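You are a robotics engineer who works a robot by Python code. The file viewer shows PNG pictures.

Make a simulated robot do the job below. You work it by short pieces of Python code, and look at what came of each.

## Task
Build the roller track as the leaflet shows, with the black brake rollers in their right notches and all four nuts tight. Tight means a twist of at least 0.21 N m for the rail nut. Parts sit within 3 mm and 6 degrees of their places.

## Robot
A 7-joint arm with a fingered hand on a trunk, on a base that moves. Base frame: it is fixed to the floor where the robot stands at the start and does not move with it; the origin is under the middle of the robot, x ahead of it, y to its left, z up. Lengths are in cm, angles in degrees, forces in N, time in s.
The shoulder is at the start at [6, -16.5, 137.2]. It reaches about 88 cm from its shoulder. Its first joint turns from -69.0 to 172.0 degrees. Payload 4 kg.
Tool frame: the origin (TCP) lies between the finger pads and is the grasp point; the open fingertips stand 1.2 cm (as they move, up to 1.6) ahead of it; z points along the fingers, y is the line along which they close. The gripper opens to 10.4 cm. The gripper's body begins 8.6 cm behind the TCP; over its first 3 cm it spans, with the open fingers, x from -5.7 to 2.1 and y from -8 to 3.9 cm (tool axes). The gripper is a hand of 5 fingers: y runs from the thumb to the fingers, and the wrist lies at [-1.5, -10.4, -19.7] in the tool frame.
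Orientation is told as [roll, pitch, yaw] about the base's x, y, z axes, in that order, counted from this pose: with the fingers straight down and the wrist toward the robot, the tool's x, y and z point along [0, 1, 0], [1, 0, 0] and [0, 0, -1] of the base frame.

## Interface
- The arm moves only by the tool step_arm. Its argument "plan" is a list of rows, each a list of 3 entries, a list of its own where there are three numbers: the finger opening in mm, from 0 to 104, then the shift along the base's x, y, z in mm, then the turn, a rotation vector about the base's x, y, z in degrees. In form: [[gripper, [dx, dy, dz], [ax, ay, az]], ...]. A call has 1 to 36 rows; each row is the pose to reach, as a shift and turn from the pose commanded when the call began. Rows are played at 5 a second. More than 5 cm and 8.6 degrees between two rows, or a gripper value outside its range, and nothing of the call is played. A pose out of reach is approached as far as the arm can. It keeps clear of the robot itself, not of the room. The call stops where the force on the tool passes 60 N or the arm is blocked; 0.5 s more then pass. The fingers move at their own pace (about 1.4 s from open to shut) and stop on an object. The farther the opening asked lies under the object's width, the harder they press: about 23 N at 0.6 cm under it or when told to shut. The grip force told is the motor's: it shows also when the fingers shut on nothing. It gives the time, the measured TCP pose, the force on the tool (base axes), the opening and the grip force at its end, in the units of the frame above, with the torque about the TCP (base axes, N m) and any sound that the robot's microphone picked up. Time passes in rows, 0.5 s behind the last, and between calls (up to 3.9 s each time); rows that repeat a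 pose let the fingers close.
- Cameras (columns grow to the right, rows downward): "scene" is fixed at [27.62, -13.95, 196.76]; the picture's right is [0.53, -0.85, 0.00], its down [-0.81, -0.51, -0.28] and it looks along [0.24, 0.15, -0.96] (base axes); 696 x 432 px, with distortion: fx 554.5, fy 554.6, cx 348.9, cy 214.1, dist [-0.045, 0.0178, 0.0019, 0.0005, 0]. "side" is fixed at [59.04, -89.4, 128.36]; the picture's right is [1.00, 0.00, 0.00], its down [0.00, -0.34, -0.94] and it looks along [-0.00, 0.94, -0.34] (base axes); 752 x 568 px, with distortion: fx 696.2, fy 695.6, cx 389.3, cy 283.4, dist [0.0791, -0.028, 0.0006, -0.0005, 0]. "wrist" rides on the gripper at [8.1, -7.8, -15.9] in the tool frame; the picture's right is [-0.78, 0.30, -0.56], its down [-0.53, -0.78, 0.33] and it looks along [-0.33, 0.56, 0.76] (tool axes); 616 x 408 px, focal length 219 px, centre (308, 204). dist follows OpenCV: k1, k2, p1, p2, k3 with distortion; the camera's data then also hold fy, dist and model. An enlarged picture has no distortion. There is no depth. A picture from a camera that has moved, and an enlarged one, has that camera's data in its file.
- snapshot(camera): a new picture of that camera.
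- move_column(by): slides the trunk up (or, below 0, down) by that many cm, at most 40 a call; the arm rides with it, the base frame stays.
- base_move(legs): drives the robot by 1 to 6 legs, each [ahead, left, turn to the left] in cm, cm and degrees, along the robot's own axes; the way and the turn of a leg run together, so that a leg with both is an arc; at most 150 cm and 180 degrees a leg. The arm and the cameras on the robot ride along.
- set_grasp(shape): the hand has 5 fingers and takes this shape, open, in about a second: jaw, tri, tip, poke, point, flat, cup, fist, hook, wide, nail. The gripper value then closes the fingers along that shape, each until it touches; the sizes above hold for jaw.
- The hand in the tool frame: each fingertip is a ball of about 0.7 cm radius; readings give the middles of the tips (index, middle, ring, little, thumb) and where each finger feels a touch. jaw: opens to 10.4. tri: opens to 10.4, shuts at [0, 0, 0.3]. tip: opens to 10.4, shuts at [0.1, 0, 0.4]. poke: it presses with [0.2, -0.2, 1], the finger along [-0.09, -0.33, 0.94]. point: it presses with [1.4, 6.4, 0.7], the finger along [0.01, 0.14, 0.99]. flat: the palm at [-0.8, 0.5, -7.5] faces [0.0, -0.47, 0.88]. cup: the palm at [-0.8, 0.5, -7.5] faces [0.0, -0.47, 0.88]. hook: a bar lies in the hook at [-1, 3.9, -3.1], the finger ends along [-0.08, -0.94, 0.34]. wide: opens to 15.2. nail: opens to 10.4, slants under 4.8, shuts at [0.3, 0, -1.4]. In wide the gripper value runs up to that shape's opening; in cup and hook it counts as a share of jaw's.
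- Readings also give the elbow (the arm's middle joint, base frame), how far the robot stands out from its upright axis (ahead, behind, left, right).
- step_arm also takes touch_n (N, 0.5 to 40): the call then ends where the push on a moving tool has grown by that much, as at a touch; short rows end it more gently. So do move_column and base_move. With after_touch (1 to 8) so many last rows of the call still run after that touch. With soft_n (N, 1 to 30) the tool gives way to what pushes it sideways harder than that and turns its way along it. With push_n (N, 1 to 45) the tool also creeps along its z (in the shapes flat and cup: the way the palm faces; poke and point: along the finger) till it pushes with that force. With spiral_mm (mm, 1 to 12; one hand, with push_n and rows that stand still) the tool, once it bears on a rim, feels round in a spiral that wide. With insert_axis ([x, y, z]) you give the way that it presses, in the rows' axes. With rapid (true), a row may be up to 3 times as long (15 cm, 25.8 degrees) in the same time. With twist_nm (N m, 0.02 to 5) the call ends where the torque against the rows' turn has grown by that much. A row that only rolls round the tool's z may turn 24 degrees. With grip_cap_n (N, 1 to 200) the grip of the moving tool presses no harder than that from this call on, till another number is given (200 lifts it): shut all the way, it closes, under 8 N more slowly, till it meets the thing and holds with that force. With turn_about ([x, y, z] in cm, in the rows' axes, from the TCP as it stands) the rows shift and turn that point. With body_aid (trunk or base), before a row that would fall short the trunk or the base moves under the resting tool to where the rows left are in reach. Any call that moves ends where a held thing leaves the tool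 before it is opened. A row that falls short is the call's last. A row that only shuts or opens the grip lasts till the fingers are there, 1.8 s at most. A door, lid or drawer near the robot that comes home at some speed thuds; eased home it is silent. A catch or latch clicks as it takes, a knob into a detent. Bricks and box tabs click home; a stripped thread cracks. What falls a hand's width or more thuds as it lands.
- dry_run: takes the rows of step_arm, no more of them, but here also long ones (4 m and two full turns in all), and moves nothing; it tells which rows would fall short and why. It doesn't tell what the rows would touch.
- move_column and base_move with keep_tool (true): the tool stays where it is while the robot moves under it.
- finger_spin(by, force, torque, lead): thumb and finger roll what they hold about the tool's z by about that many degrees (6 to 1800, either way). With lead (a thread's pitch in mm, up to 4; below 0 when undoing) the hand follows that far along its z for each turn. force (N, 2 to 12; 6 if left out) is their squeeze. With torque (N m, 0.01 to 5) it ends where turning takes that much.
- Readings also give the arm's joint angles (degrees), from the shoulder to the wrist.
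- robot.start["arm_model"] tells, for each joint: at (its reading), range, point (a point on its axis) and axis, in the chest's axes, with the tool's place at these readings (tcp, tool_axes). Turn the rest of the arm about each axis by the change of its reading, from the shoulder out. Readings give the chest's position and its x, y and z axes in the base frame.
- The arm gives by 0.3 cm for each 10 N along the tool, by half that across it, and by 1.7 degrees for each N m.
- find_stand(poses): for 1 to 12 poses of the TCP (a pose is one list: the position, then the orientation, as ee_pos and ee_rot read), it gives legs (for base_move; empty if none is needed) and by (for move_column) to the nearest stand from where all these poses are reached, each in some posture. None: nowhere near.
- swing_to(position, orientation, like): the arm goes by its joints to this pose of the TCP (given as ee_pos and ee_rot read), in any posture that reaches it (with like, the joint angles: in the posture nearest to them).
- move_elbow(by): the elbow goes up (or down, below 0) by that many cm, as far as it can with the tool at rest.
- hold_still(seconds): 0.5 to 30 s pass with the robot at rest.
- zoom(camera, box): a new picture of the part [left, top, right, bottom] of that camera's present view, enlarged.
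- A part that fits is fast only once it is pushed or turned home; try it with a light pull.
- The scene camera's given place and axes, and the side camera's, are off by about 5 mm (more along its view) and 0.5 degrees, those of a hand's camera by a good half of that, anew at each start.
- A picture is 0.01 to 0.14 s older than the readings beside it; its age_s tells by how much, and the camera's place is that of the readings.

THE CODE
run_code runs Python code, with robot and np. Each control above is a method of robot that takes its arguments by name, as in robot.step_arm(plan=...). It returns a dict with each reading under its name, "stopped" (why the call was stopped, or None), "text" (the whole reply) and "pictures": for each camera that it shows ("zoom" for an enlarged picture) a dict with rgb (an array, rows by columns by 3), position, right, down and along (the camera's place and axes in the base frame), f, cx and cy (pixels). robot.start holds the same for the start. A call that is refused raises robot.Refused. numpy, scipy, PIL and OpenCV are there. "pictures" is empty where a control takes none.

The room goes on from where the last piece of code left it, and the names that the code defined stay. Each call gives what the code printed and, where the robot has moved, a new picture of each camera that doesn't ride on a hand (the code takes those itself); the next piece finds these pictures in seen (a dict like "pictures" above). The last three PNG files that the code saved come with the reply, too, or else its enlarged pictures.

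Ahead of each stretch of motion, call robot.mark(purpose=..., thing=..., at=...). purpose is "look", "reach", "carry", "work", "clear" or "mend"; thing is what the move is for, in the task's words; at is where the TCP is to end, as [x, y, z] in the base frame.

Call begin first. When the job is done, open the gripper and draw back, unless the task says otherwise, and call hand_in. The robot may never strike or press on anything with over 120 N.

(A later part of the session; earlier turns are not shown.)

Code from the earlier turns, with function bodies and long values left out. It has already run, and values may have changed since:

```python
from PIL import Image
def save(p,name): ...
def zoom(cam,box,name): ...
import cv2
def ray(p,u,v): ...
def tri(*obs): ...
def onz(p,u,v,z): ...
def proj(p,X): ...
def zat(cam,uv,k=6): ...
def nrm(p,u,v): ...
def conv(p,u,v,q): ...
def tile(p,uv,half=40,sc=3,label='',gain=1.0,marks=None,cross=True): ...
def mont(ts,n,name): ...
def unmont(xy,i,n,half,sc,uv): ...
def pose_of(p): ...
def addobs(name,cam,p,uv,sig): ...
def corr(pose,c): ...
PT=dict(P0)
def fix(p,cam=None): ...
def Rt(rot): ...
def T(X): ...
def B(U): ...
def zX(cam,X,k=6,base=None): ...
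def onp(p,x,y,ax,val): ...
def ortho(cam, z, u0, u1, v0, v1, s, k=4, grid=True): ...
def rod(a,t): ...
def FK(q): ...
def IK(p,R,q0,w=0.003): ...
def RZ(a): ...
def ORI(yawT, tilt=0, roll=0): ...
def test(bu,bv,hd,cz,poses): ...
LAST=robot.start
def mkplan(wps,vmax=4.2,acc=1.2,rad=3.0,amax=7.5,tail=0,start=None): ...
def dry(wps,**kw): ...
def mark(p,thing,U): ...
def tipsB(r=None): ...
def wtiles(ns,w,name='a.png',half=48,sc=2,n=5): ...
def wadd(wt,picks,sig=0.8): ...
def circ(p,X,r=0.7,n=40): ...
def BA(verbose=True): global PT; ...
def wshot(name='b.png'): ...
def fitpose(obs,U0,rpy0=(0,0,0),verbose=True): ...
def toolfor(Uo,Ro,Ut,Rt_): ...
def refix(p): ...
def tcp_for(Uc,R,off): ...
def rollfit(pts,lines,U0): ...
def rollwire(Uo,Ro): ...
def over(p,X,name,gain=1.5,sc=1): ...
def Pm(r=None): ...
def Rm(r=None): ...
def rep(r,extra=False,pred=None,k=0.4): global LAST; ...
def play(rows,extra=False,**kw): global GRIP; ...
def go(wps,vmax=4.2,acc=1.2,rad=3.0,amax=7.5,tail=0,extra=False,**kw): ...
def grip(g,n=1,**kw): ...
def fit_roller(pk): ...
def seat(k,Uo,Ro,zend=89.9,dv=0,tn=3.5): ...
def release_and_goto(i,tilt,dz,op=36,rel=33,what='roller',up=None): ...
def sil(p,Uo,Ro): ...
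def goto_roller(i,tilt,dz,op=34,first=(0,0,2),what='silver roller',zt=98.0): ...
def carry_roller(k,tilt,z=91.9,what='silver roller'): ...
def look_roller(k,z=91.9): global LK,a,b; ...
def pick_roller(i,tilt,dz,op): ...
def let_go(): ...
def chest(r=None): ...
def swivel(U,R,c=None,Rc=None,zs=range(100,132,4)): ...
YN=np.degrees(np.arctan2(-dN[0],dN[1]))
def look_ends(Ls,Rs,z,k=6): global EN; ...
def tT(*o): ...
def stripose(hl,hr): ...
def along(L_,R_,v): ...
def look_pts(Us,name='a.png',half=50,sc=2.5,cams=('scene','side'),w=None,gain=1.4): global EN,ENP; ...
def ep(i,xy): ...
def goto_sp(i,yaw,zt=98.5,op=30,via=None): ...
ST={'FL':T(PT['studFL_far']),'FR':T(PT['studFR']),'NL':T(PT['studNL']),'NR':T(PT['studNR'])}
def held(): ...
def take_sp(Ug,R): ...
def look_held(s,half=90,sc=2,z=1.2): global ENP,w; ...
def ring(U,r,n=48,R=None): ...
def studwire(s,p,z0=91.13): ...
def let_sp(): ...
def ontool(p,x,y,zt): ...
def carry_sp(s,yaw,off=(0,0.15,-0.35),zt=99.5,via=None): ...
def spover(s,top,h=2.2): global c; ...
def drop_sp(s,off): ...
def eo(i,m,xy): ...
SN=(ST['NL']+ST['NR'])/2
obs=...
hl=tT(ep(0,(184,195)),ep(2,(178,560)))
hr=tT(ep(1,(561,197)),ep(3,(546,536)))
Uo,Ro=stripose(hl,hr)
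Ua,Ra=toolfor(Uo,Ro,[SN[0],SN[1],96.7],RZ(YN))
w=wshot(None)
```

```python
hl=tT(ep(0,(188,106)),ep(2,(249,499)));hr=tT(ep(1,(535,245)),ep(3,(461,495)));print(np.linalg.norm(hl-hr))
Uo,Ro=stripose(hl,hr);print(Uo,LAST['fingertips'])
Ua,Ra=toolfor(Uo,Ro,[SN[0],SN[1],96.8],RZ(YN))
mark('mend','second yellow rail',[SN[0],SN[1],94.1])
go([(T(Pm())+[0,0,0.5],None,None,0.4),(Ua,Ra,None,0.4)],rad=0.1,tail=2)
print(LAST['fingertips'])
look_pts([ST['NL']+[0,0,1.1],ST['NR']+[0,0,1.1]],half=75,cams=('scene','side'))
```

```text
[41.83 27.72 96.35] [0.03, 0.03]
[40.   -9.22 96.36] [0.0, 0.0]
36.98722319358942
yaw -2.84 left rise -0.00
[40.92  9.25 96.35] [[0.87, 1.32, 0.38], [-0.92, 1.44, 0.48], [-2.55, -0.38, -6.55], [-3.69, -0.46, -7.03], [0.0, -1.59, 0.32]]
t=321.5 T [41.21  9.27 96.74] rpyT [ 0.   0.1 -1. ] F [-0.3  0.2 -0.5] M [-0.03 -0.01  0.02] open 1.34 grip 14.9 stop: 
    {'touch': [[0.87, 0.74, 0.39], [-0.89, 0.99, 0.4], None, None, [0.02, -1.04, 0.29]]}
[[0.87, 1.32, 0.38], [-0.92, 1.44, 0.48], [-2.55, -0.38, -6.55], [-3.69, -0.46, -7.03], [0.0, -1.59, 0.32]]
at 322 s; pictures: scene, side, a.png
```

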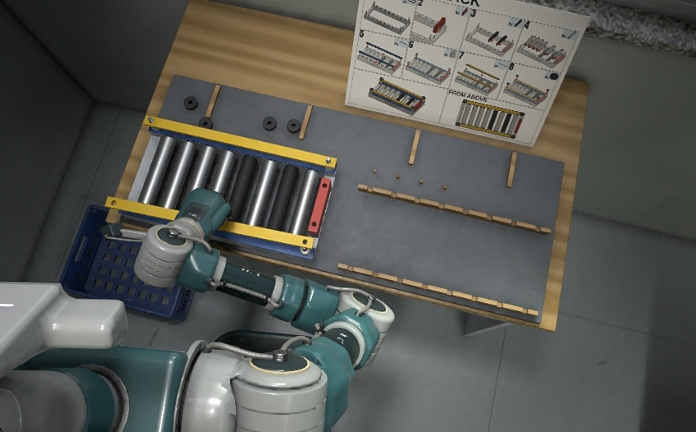

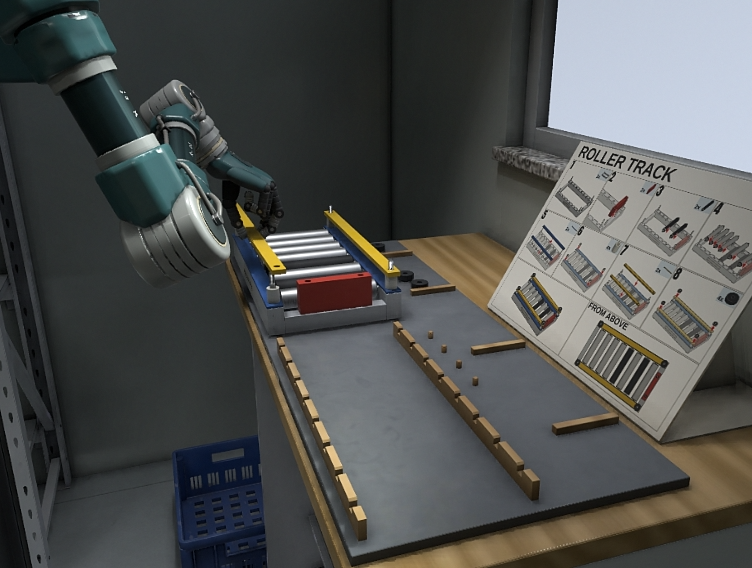

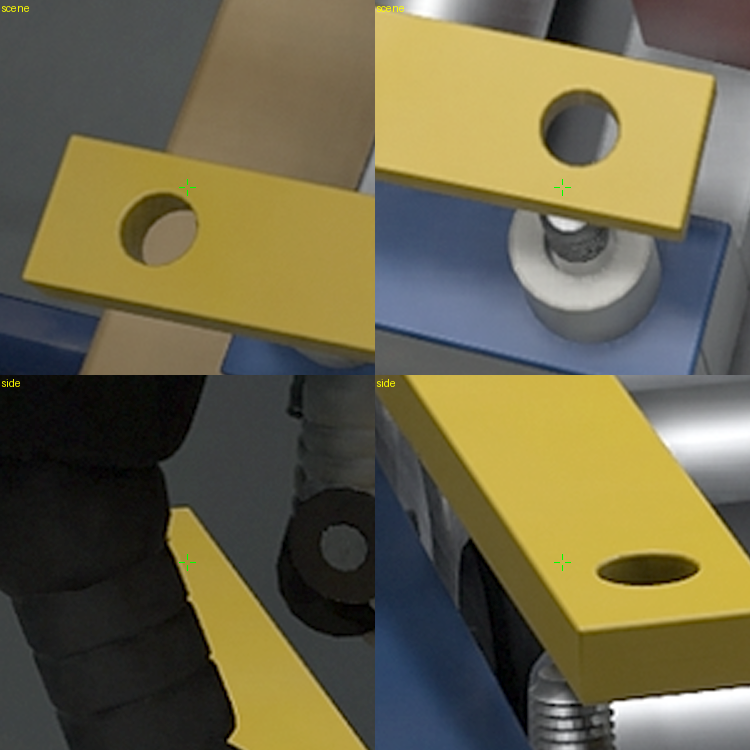

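```python
def holeuv(p,guess,r_px):
    # centre of the hole: not-yellow-top region near the guess
    im=cv2.GaussianBlur(p['rgb'],(3,3),0).astype(float);g=np.array(guess)
    yy,xx=np.mgrid[:im.shape[0],:im.shape[1]]
    hsv=cv2.cvtColor(im.astype(np.uint8),cv2.COLOR_RGB2HSV).astype(float)
    yel=(hsv[...,0]>18)&(hsv[...,0]<32)&(hsv[...,1]>100)&((xx-g[0])**2+(yy-g[1])**2<(4*r_px)**2)
    v=np.percentile(hsv[...,2][yel],60);top=yel&(hsv[...,2]>0.86*v)
    n,lab,stt,cen=cv2.connectedComponentsWithStats((~top).astype(np.uint8),connectivity=4)
    c=[(np.linalg.norm(cen[i]-g),cen[i]) for i in range(1,n) if 0.5*np.pi*r_px**2<stt[i,4]<1.6*np.pi*r_px**2]
    return min(c,key=lambda t:t[0])[1] if c else None
def ends_scene(z):
    out=[]
    for s in('NL','NR'):
        X=B([*ST[s][:2],z]);p=zX('scene',X);uv=holeuv(p,proj(p,X),15)
        out.append(None if uv is None else onp(p,*uv,2,z)-[*ST[s][:2],z])
    return out
print(ends_scene(96.8))
for i in range(4):
    r=robot.hold_still(seconds=0.6);rep(r,pred=(Pm(),Rm()));print(ends_scene(96.8),r['fingertips'][:2])
```

```text
[array([-0.62,  0.12,  0.  ]), array([ 0.75, -0.02,  0.  ])]
t=322.1 T [41.19  9.27 96.73] rpyT [ 0.   0.1 -1. ] F [ 0.   0.2 -0.8] M [ 0.01 -0.   -0.02] open 1.34 grip 14.5 stop: 
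    {'touch': [[0.95, 0.81, 0.41], [-0.86, 0.83, 0.41], None, None, [0.0, -1.19, 0.3]]}
[array([-0.64,  0.1 ,  0.  ]), array([ 0.74, -0.03,  0.  ])] [[0.87, 1.32, 0.38], [-0.92, 1.44, 0.48]]
t=322.7 T [41.19  9.27 96.73] rpyT [ 0.   0.1 -1. ] F [-0.4 -0.1 -0.5] M [-0.03 -0.02 -0.02] open 1.35 grip 15.2 stop: 
    {'touch': [[0.97, 0.86, 0.41], [-0.74, 0.86, 0.33], None, None, [0.15, -1.14, 0.3]]}
[array([-0.19,  0.07,  0.  ]), array([0.25, 0.05, 0.  ])] [[0.87, 1.32, 0.38], [-0.75, 1.41, 0.39]]
t=323.3 T [41.19  9.27 96.73] rpyT [ 0.   0.1 -1. ] F [ 0.1  0.  -0.7] M [-0.02  0.02  0.  ] open 1.35 grip 15.1 stop: 
    {'touch': [[0.85, 0.91, 0.48], [-0.81, 0.83, 0.51], None, None, [0.08, -1.09, 0.22]]}
[array([-0.17,  0.09,  0.  ]), array([0.23, 0.05, 0.  ])] [[0.87, 1.32, 0.38], [-0.75, 1.41, 0.39]]
t=323.9 T [41.19  9.27 96.73] rpyT [ 0.   0.1 -1. ] F [ 0.1 -0.1 -0.4] M [0. 0. 0.] open 1.35 grip 15.0 stop: 
    {'touch': [[0.94, 0.77, 0.44], [-0.82, 0.81, 0.35], None, None, [0.06, -1.12, 0.23]]}
[array([-0.34,  0.09,  0.  ]), array([0.41, 0.04, 0.  ])] [[0.87, 1.32, 0.38], [-0.75, 1.41, 0.39]]
at 324 s; pictures: scene, side, 623_zoom.png, 625_zoom.png, 626_zoom.png
```

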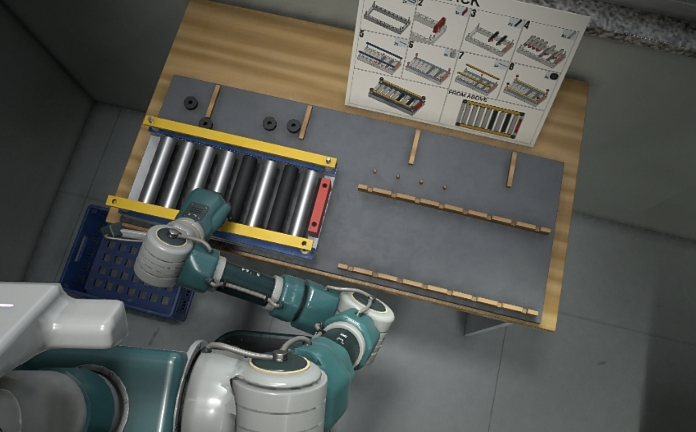

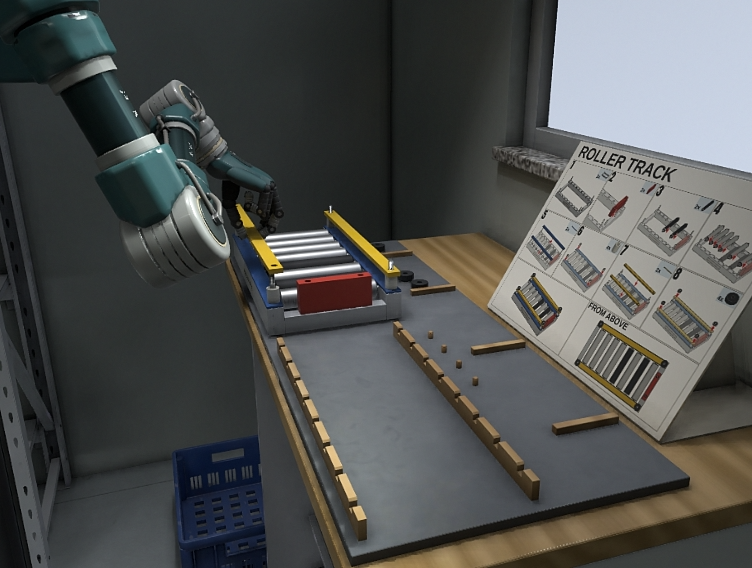

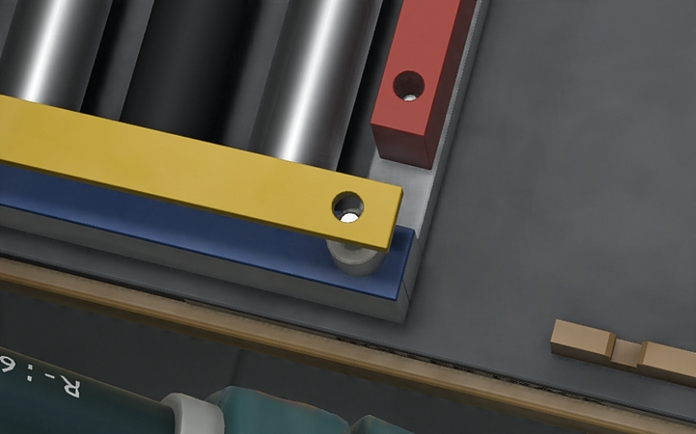

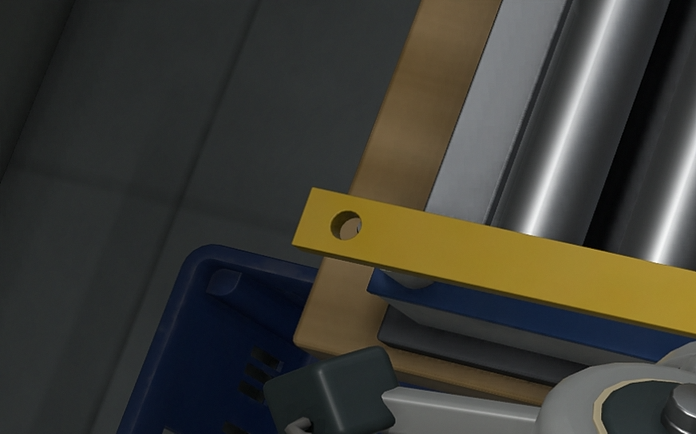

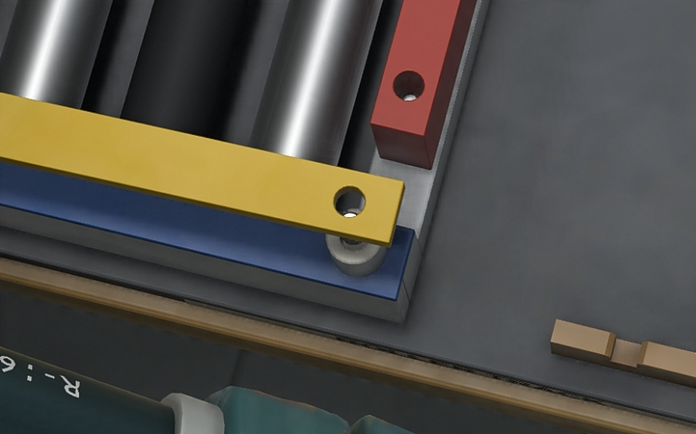

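```python
grip(8,2,grip_cap_n=11);print(ends_scene(96.8))
for i in range(4):
    r=robot.hold_still(seconds=0.6);rep(r,pred=(Pm(),Rm()));print(ends_scene(96.8),r['fingertips'][:2])
Image.fromarray(np.zeros((8,8,3),np.uint8)).save('a.png')
```

```text
t=324.6 T [41.19  9.27 96.73] rpyT [ 0.   0.1 -1. ] F [ 0.4  0.  -0.9] M [-0.03  0.   -0.02] open 1.39 grip 11.2 stop: 
    {'touch': [[0.82, 0.85, 0.31], [-0.9, 0.91, 0.46], None, None, [0.04, -1.09, 0.3]]}
[array([-0.16,  0.08,  0.  ]), array([ 0.17, -0.01,  0.  ])]
t=325.2 T [41.19  9.27 96.73] rpyT [ 0.   0.1 -1. ] F [-0.1  0.1 -0.8] M [ 0.01 -0.01 -0.02] open 1.41 grip 10.7 stop: 
    {'touch': [[0.9, 0.8, 0.43], [-0.88, 0.85, 0.34], None, None, [-0.02, -1.05, 0.27]]}
[array([-0.73,  0.02,  0.  ]), array([0.79, 0.02, 0.  ])] [[0.87, 1.31, 0.38], [-0.84, 1.41, 0.29]]
t=325.8 T [41.19  9.27 96.73] rpyT [ 0.   0.1 -1. ] F [-0.1  0.1 -0.6] M [-0.02 -0.02  0.01] open 1.41 grip 11.0 stop: 
    {'touch': [[0.92, 0.75, 0.38], [-0.91, 0.86, 0.31], None, None, [-0.01, -1.14, 0.3]]}
[array([-0.73,  0.02,  0.  ]), array([0.8 , 0.02, 0.  ])] [[0.87, 1.31, 0.38], [-0.84, 1.41, 0.29]]
t=326.4 T [41.19  9.27 96.73] rpyT [ 0.   0.1 -1. ] F [-0.3  0.  -1.2] M [-0.01  0.   -0.03] open 1.41 grip 11.1 stop: 
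    {'touch': [[0.95, 0.76, 0.32], [-0.94, 0.92, 0.42], None, None, [0.01, -1.07, 0.23]]}
[array([-0.73,  0.01,  0.  ]), array([0.8 , 0.02, 0.  ])] [[0.87, 1.31, 0.38], [-0.84, 1.41, 0.29]]
t=327.0 T [41.19  9.27 96.73] rpyT [ 0.   0.1 -1. ] F [-0.3 -0.1 -0.7] M [-0.03 -0.04  0.01] open 1.41 grip 11.1 stop: 
    {'touch': [[0.88, 0.77, 0.4], [-0.9, 0.88, 0.46], None, None, [0.05, -1.13, 0.34]]}
[array([-0.73,  0.01,  0.  ]), array([0.8 , 0.02, 0.  ])] [[0.87, 1.31, 0.38], [-0.84, 1.41, 0.29]]
at 327 s; pictures: scene, side, a.png
```

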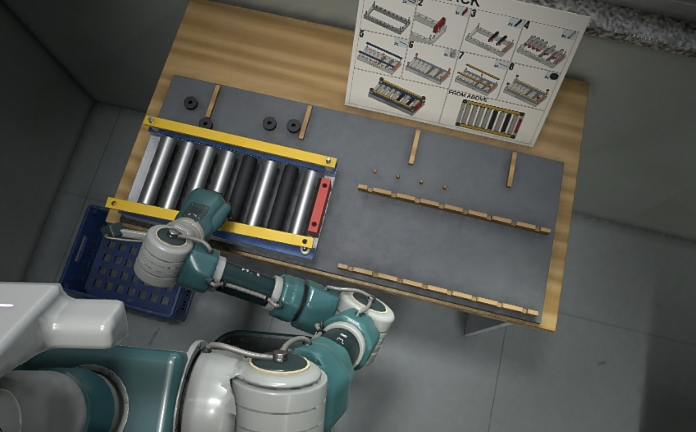

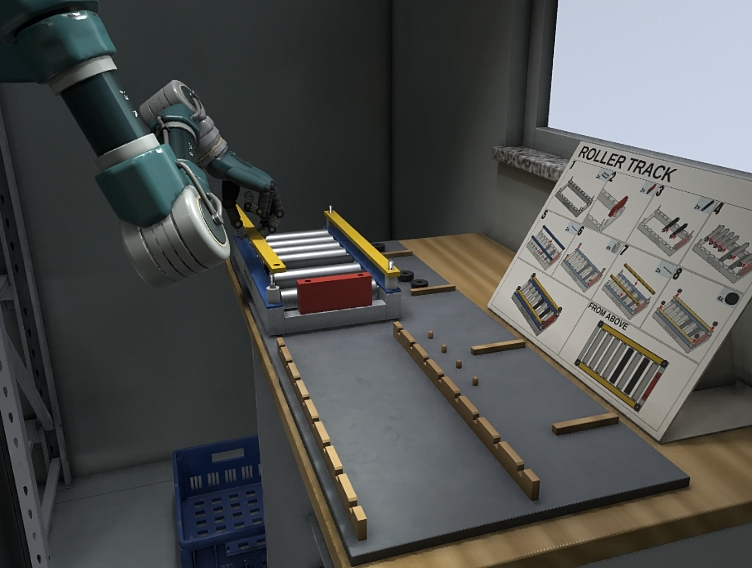

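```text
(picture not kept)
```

```python
mark('carry','second yellow rail',[SN[0],SN[1],94.1])
z=96.8
e=ends_scene(z)
def square(e,z,dz):
    hl=np.array([*ST['NL'][:2],z])+e[0];hr=np.array([*ST['NR'][:2],z])+e[1]
    Uo,Ro=stripose(hl,hr);return toolfor(Uo,Ro,[SN[0],SN[1],z+dz],RZ(YN))
Ua,Ra=square(e,z,-0.1);z-=0.1
go([(Ua,Ra,None,0.4)],tail=1)
e=ends_scene(z);print(e)
if max(np.abs(e[0]).max(),np.abs(e[1]).max())<0.35:
    Ua,Ra=square(e,z,-0.05)
    go([(Ua,Ra,None,0.3),(Ua-[0,0,1.4],None,None,0.45)],rad=0.05,touch_n=2.5)
look_pts([ST['NL'],ST['NR']],half=75,cams=('scene','side'))
```

```text
yaw 2.30 left rise 0.00
t=328.5 T [41.19  9.1  96.64] rpyT [-0.3 -0.2 -3.2] F [ 0.1 -0.7 -0.6] M [ 0.01 -0.   -0.02] open 1.41 grip 11.3 stop: 
    {'touch': [[0.92, 0.82, 0.5], [-0.9, 0.82, 0.4], None, None, [-0.1, -1.19, 0.38]]}
[array([-0.11, -0.  ,  0.  ]), array([ 0.11, -0.01,  0.  ])]
yaw 0.28 left rise 0.00
t=329.6 T [41.28  9.08 96.33] rpyT [-0.1 -0.1 -3.7] F [-1.6  0.3 -0.7] M [ 0.   -0.02  0.01] open 1.53 grip 11.3 stop: stopped in row 3: the force on the tool changed by as much as was asked; the commanded pos
    {'touch': [[0.84, 0.87, 0.46], [-0.94, 0.92, 0.25], None, None, [-0.02, -1.12, 0.31]]}
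at 330 s; pictures: scene, side, a.png
```

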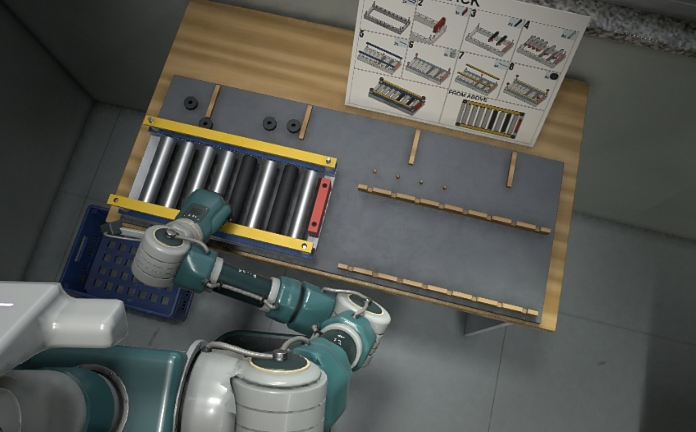

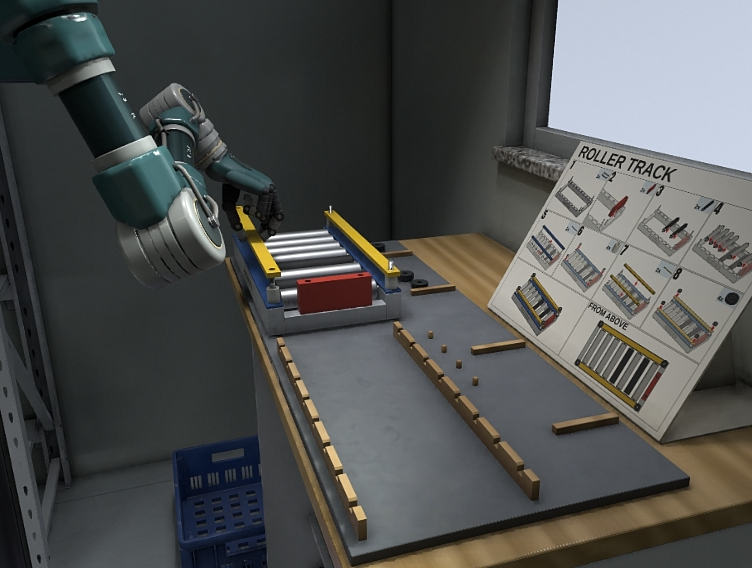

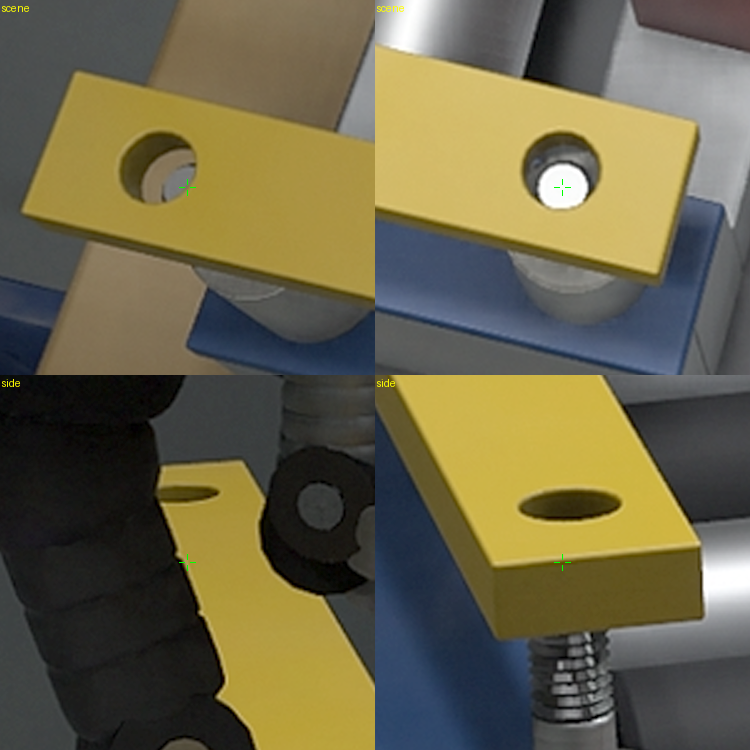

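```python
hl=tT(ep(0,(159,167)),ep(2,(183,494)));hr=tT(ep(1,(562,170)),ep(3,(570,505)));print(np.linalg.norm(hl-hr),hl-ST['NL'],hr-ST['NR'])
Uo,Ro=stripose(hl,hr)
u0=T(Pm());d=SN-Uo;d[2]=0;d[0]-=0.03;print(d)
go([(u0+d,None,None,0.2),(u0+d-[0,0,1.1],None,None,0.35)],rad=0.05,touch_n=3.5)
look_pts([ST['NL'],ST['NR']],half=75,cams=('scene','side'))
```

```text
[40.98 27.74 96.48] [0.0, 0.0]
[41.03 -9.27 96.16] [0.0, 0.0]
37.008732720381616 [0.01 0.01 0.89] [ 0.1  -0.01  0.57]
yaw 0.08 left rise 0.50
[-0.09 -0.    0.  ]
t=330.9 T [41.14  9.16 95.14] rpyT [-0.1 -0.1 -3.7] F [ 0.4  0.1 -0.9] M [-0.03 -0.03 -0.01] open 1.53 grip 10.9 stop: 
    {'touch': [[0.83, 0.84, 0.39], [-0.89, 0.92, 0.48], None, None, [0.03, -1.1, 0.24]]}
at 331 s; pictures: scene, side, a.png
```

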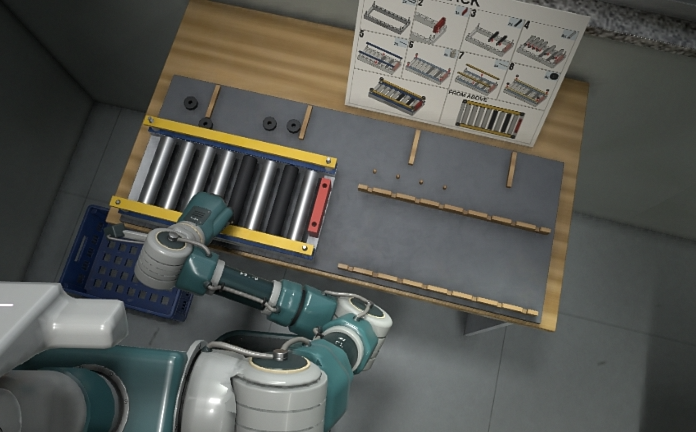

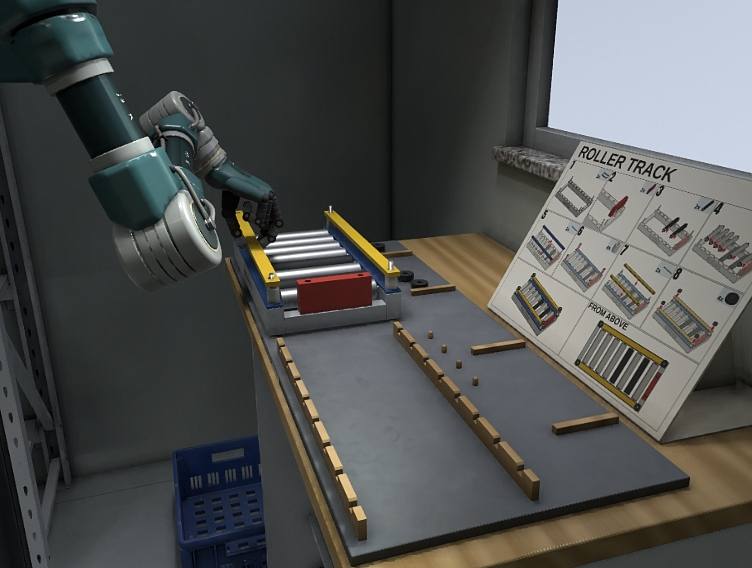

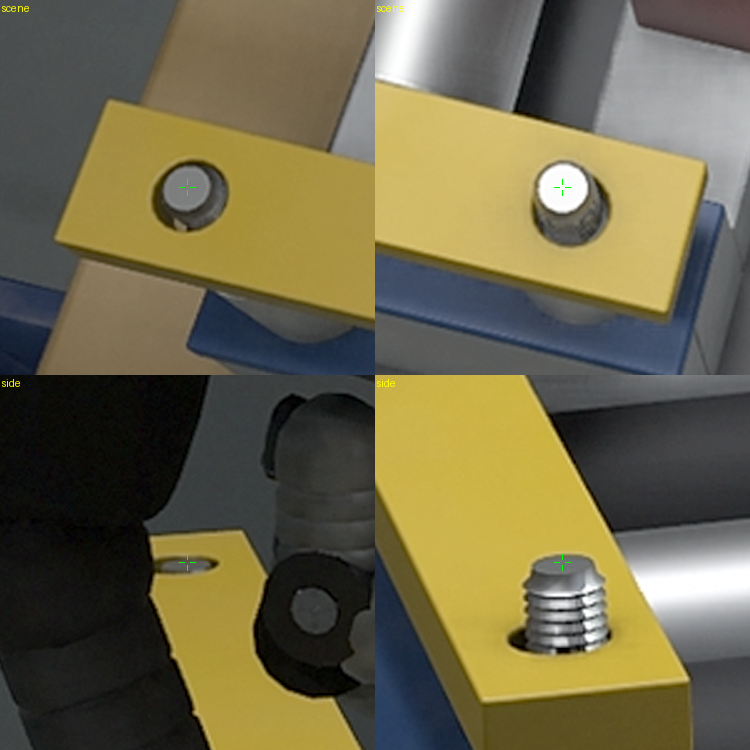

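```python
u0=T(Pm())
go([(u0-[0,0,1.2],None,None,0.4)],touch_n=3)
u0=T(Pm());mark('clear','second yellow rail',u0+[0,0,5])
grip(29)
look_pts([ST['NL']-[0,0,1.4],ST['NR']-[0,0,1.4]],name='b.png',half=75,sc=2,cams=('scene','side'))
NU={i:T(PT['nut%d'%i]) for i in(1,2,3,4)};print(NU)
ts=[]
for i in(1,2,3,4): ts.append(ortho('scene',87.55,NU[i][0]-2.5,NU[i][0]+2.5,NU[i][1]-2.5,NU[i][1]+2.5,60,k=6,grid=False).resize((300,300)))
ts=[Image.fromarray((255*(np.asarray(t)/255.)**0.6).astype(np.uint8)) for t in ts]
mont(ts,4,'a.png')
p=zX('side',B(NU[3]-[0,0,.6]));tile(p,proj(p,B(NU[3]-[0,0,.6])),100,4,'',2.4,cross=False,marks=proj(p,np.vstack([ring(NU[3],1.6),ring(NU[3]-[0,0,1.2],1.6)]))).save('c.png')
```

```text
t=332.2 T [41.07  9.11 94.86] rpyT [-0.1 -0.1 -3.7] F [ 0.7 -1.2  0.6] M [-0.04 -0.03  0.01] open 1.37 grip 10.9 stop: stopped in row 4: the force on the tool changed by as much as was asked; the commanded pos
    {'touch': [[0.86, 0.84, 0.44], [-0.89, 0.78, 0.41], None, None, [0.05, -1.14, 0.34]]}
t=333.7 T [41.06  9.26 94.86] rpyT [-0.1 -0.1 -3.7] F [ 0.  -0.2  0.2] M [-0.02  0.02  0.02] open 2.85 grip 0.0 stop: 
{1: array([67.61, 24.22, 87.55]), 2: array([63.54, 19.44, 87.55]), 3: array([66.93,  6.09, 87.55]), 4: array([67.64,  0.91, 87.55])}
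at 334 s; pictures: scene, side, b.png, a.png, c.png
```

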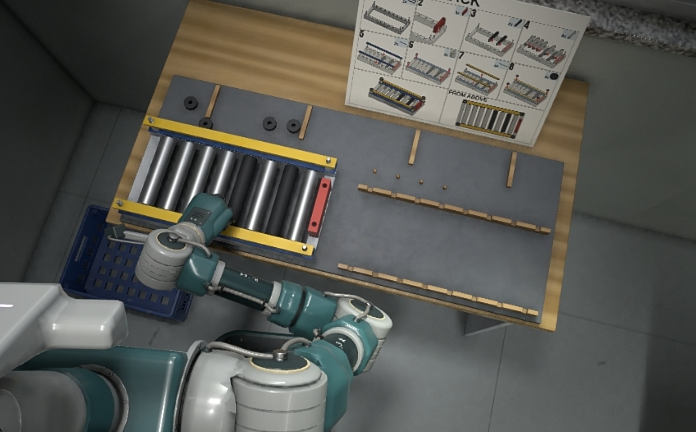

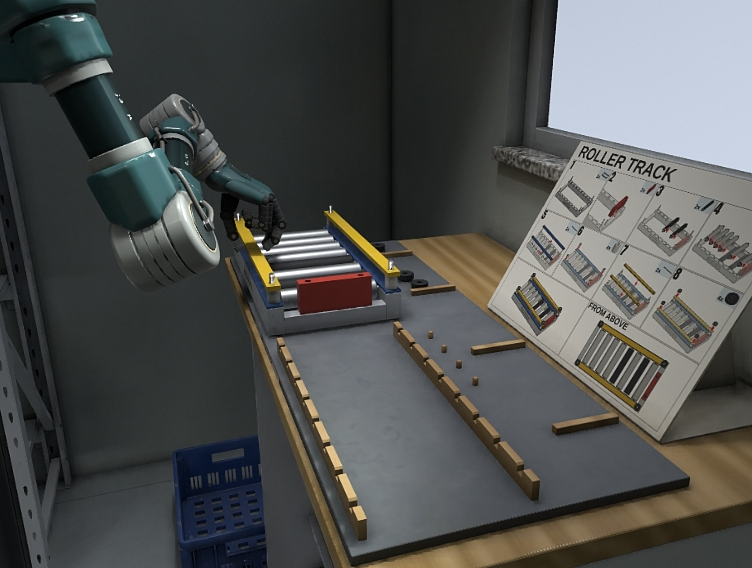

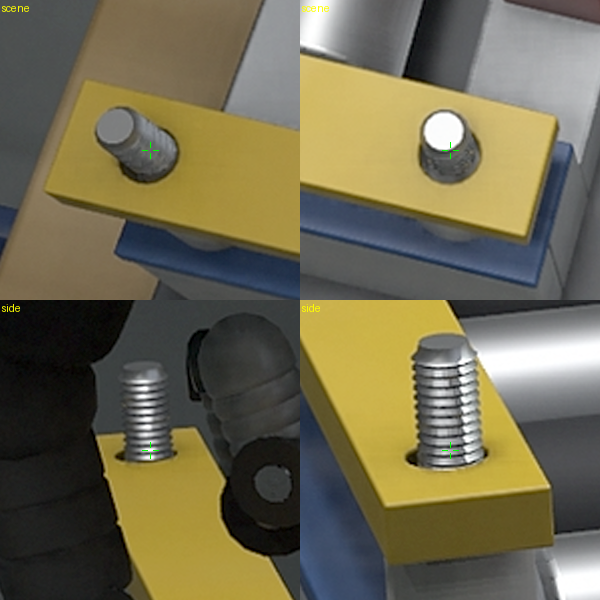

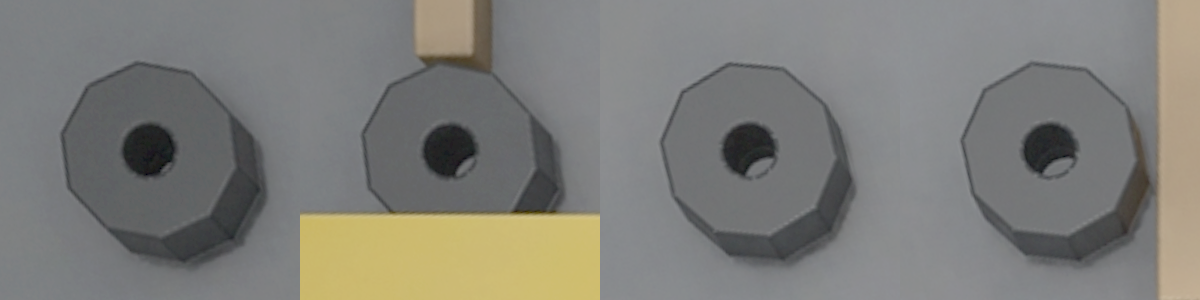

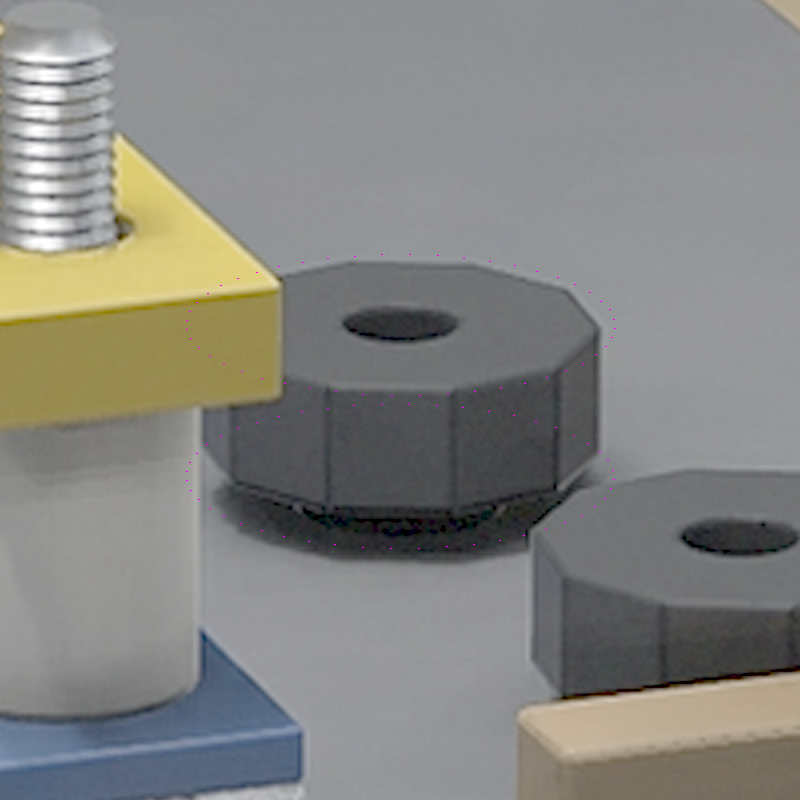

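```python
NY={1:25.1,2:97.5,3:30.6,4:-7.1}
TIPC=np.array([0.1,0,0.36])
def nut_pose(i):
    R=ORI(NY[i]);return tcp_for(NU[i]-[0,0,0.48],R,TIPC),R
Ug,R=nut_pose(3);mark('reach','nut',Ug)
u0=T(Pm())
go([([u0[0],u0[1],98.5],None,29),([Ug[0],Ug[1],97],R,70)],rad=3)
rep(robot.set_grasp(shape='tip'));GRIP=104.
go([(Ug+[0,0,5.5],R,42,0.8),(Ug+[0,0,1.8],R,40,1.2)],tail=1)
print(LAST['fingertips'],LAST['joint angles'])
w=wshot('c.png')
b=zX('side',B(Ug+[0,0,3]),5);save(b,'b.png')
look_pts([NU[3]],half=70,cams=('side','wrist'),w=w)
```

```text
t=336.4 T [67.06  6.07 97.05] rpyT [-0.2 -0.1 30.6] F [-0.5  0.1  0.5] M [0.01 0.01 0.01] open 6.81 grip 0.0 stop: 
t=337.3 T [67.04  6.05 97.02] rpyT [-0.2 -0.2 30.6] F [-0.1 -0.1 -1. ] M [-0.01  0.01  0.  ] open 9.85 grip 0.1 stop: 
t=339.8 T [66.99  5.98 89.2 ] rpyT [-0.   0.1 30.5] F [-0.1  0.3  0.4] M [-0.03  0.02 -0.02] open 3.93 grip 0.0 stop: 
[[-0.03, 2.76, 0.43], [-0.87, -0.39, -4.76], [-2.5, -0.71, -5.64], [-3.57, -0.8, -6.24], [0.02, -2.79, 0.45]] [38.0, 23.2, -56.7, 79.5, 27.3, -52.8, 27.0]
at 340 s; pictures: scene, side, c.png, b.png, a.png
```

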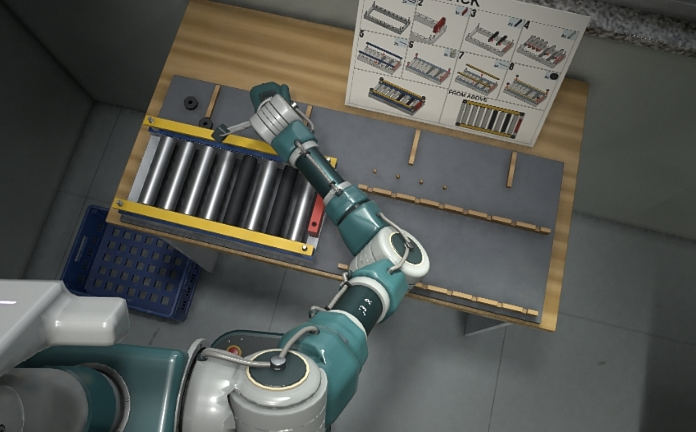

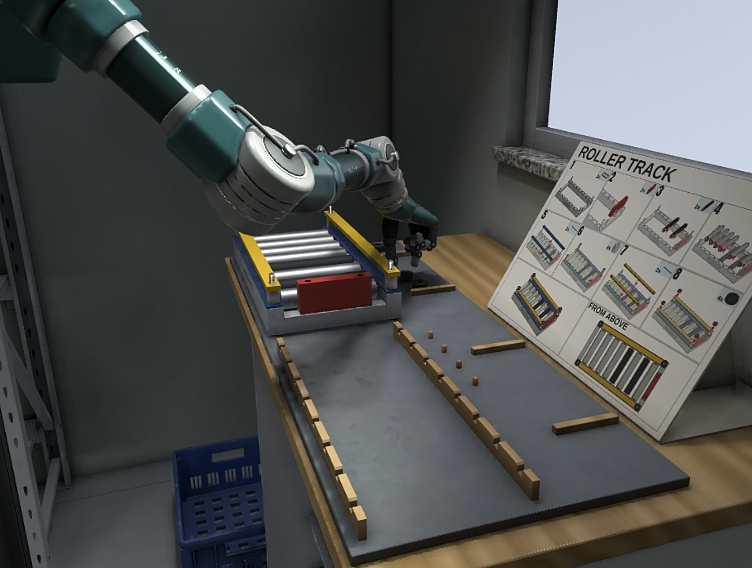

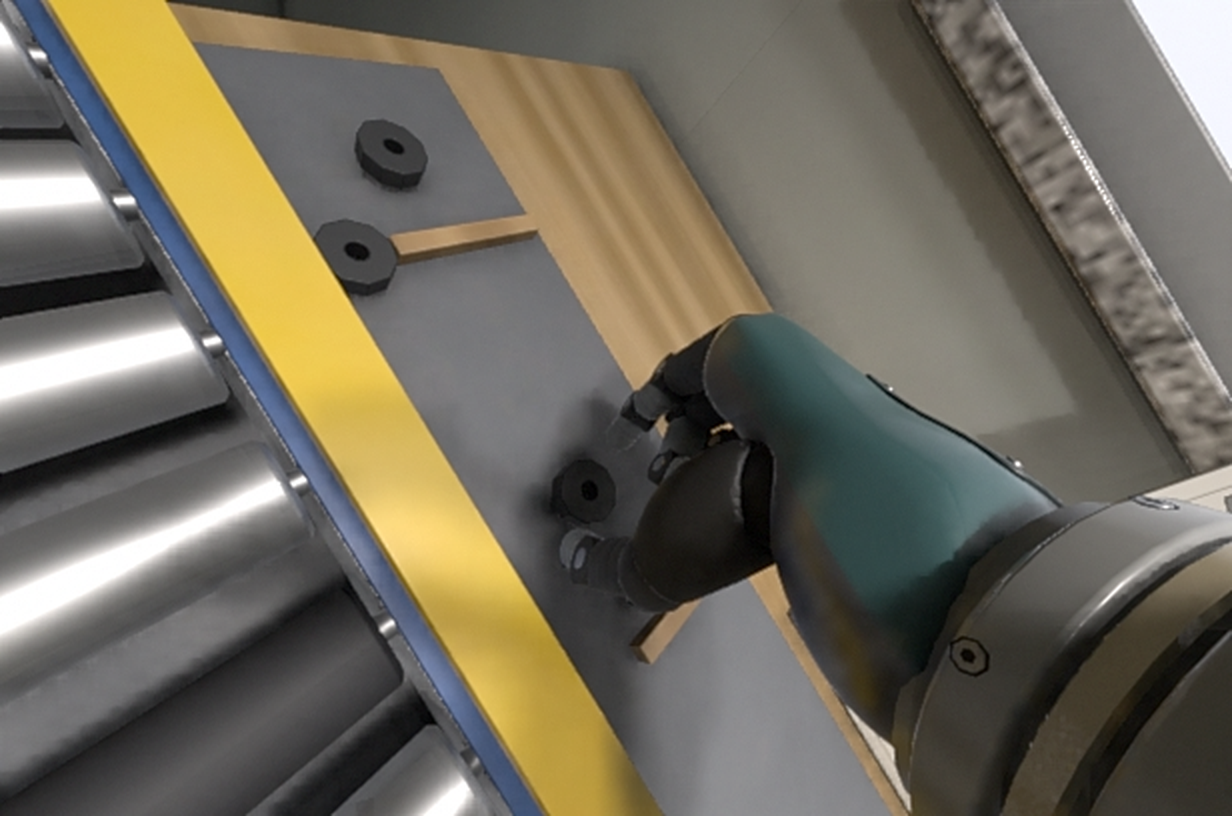

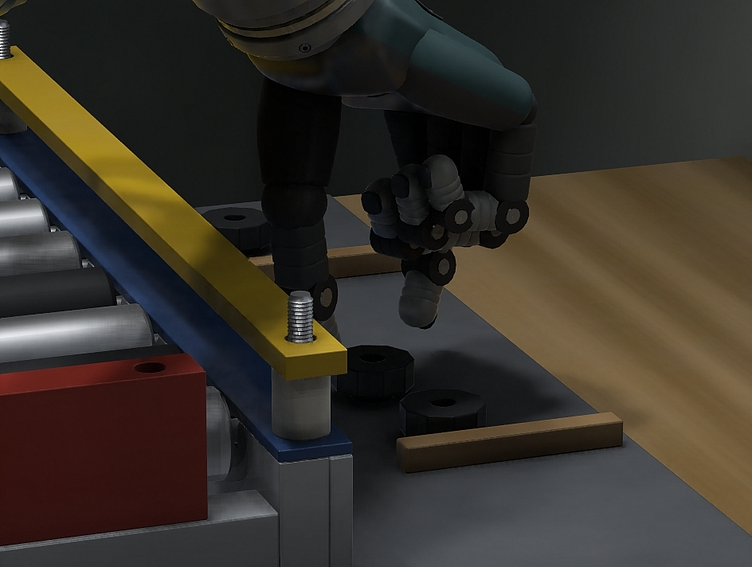

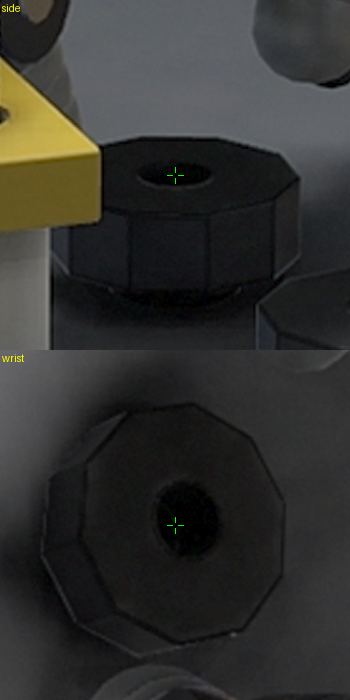

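```python
import inspect
print(T(Pm()),Rm(),Ug,R,GRIP)
print(LAST['text'])
```

```text
[66.98  5.99 89.22] [[-0.76  0.65 -0.  ]
 [ 0.65  0.76 -0.  ]
 [ 0.   -0.   -1.  ]] [66.98  6.01 87.43] [[-0.76  0.65  0.  ]
 [ 0.65  0.76  0.  ]
 [ 0.    0.   -1.  ]] 40.0
clock: 339.8
ee_pos: [61.4, 27.44, 89.2]
ee_rot: [0.0, 0.1, 49.5]
wrist_force: [-0.2, 0.2, 0.4]
moment: [-0.04, 0.01, -0.02]
opening: 3.93
finger_force: 0.0
shape: tip
fingertips: [[-0.03, 2.76, 0.43], [-0.87, -0.39, -4.76], [-2.5, -0.71, -5.64], [-3.57, -0.8, -6.24], [0.02, -2.79, 0.45]]
joint angles: [38.0, 23.2, -56.7, 79.5, 27.3, -52.8, 27.0]
elbow: [43.49, -11.05, 112.17]
joints allow a turn about the tool's z of: [120.0, -90.0]
trunk travel left (down, up): [-86.2, 4.8]
robot x, y, heading: [6.81, 1.96, 27.6]
stands out: [65.0, 24.0, 24.0, 36.7]
chest position: [7.5, 1.72, 136.73]
chest axes: [[0.8863, 0.463, -0.0026], [-0.463, 0.8863, 0.0019], [0.0032, -0.0005, 1.0]]
at 340 s; pictures: none, as the robot has not moved
```

```python
w=wshot('b.png')
look_pts([NU[3]],half=90,sc=2,cams=('scene','side','wrist'),w=w)
ENP=(3,90,2)
mont([tile(p,uv,90,2,p['cam'],1.7,cross=True) for p,uv in EN],3,'a.png')
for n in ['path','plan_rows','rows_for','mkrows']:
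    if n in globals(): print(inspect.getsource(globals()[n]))
```

```text
at 340 s; pictures: b.png, a.png
```

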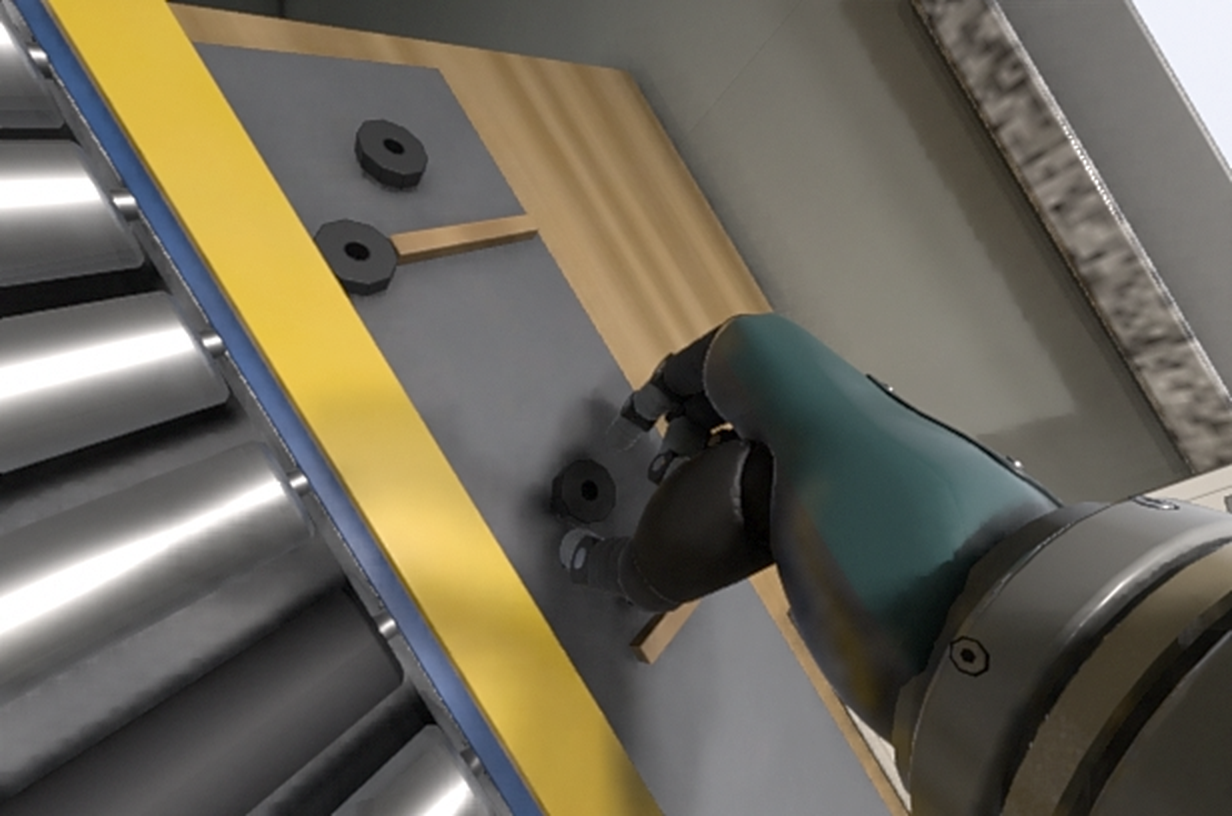

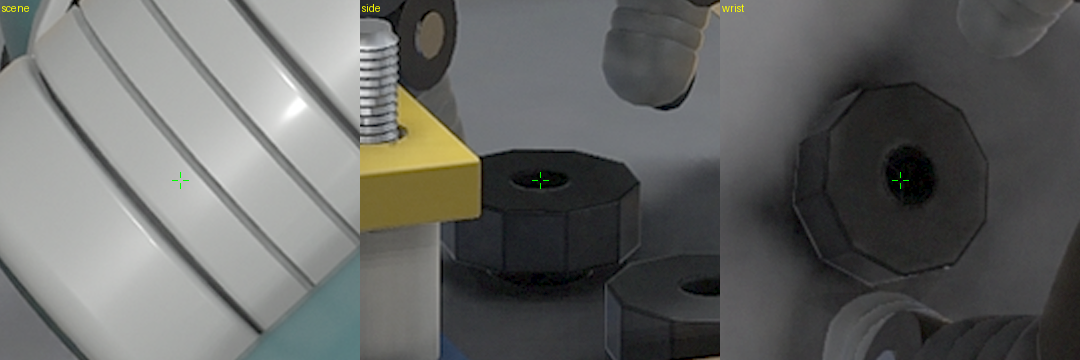

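```python
print(onp(*ep(2,(909,175)),2,87.55), onp(*ep(1,(541,179)),2,87.55))
tT(ep(2,(909,175)),ep(1,(541,179)))
print(ontool(*ep(2,(909,175)),T(Pm(LAST))[2]-87.55), T(Pm(LAST)),T(Pm()))
```

```text
[67.11  6.07 87.55] [66.96  6.14 87.55]
[67.    6.09 87.6 ] [0.07, 0.07]
(array([67.11,  6.07, 87.55]), array([0.01, 0.16, 1.65])) [66.99  5.98 89.2 ] [66.98  5.99 89.22]
at 340 s; pictures: none, as the robot has not moved
```

```python
TIPC=np.array([0.02,0,0.43])
Ug=np.array([67.03,6.06,87.53])
mark('reach','nut',Ug)
go([(Ug,R,38)],vmax=0.8,acc=0.5,touch_n=4,grip_cap_n=8)
if not LAST['stopped']:
    grip(20,1,grip_cap_n=8)
print(LAST['text'])
w=wshot(None)
look_pts([NU[3]],half=90,sc=2,cams=('side','wrist'),w=w)
ENP=(2,90,3)
mont([tile(p,uv,90,3,p['cam'],1.9,cross=True) for p,uv in EN],2,'a.png')
```

```text
t=341.0 T [66.89  6.06 87.48] rpyT [ 0.   0.  30.6] F [-0.   0.2 -0.3] M [-0.01  0.03  0.02] open 4.05 grip 0.1 stop: 
t=342.3 T [66.91  6.05 87.5 ] rpyT [ 0.1  0.  30.5] F [-0.2  0.1  0.1] M [-0.02  0.01 -0.04] open 2.51 grip 8.0 stop: 
    {'touch': [[-0.07, 1.4, 0.38], None, None, None, [0.11, -1.51, 0.3]]}
clock: 342.3
ee_pos: [61.31, 27.48, 87.5]
ee_rot: [0.1, 0.0, 49.5]
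wrist_force: [0.2, 0.0, -0.3]
mean force: [-0.17, 0.01, 0.11]
moment: [-0.02, 0.0, -0.04]
opening: 2.51
finger_force: 8.0
shape: tip
fingertips: [[-0.04, 1.79, 0.36], [-0.91, -0.31, -5.07], [-2.5, -0.65, -5.89], [-3.6, -0.79, -6.5], [0.01, -2.05, 0.29]]
touch: [[-0.07, 1.4, 0.38], -, -, -, [0.11, -1.51, 0.3]]
joint angles: [37.2, 22.3, -57.0, 76.9, 26.5, -50.5, 26.6]
elbow: [43.05, -10.57, 111.83]
joints allow a turn about the tool's z of: [110.0, -80.0]
trunk travel left (down, up): [-86.2, 4.8]
robot x, y, heading: [6.81, 1.96, 27.6]
stands out: [64.9, 24.0, 24.0, 36.2]
chest position: [7.5, 1.73, 136.73]
chest axes: [[0.8863, 0.463, -0.0026], [-0.463, 0.8863, 0.0018], [0.0032, -0.0004, 1.0]]
at 342 s; pictures: scene, side, a.png
```

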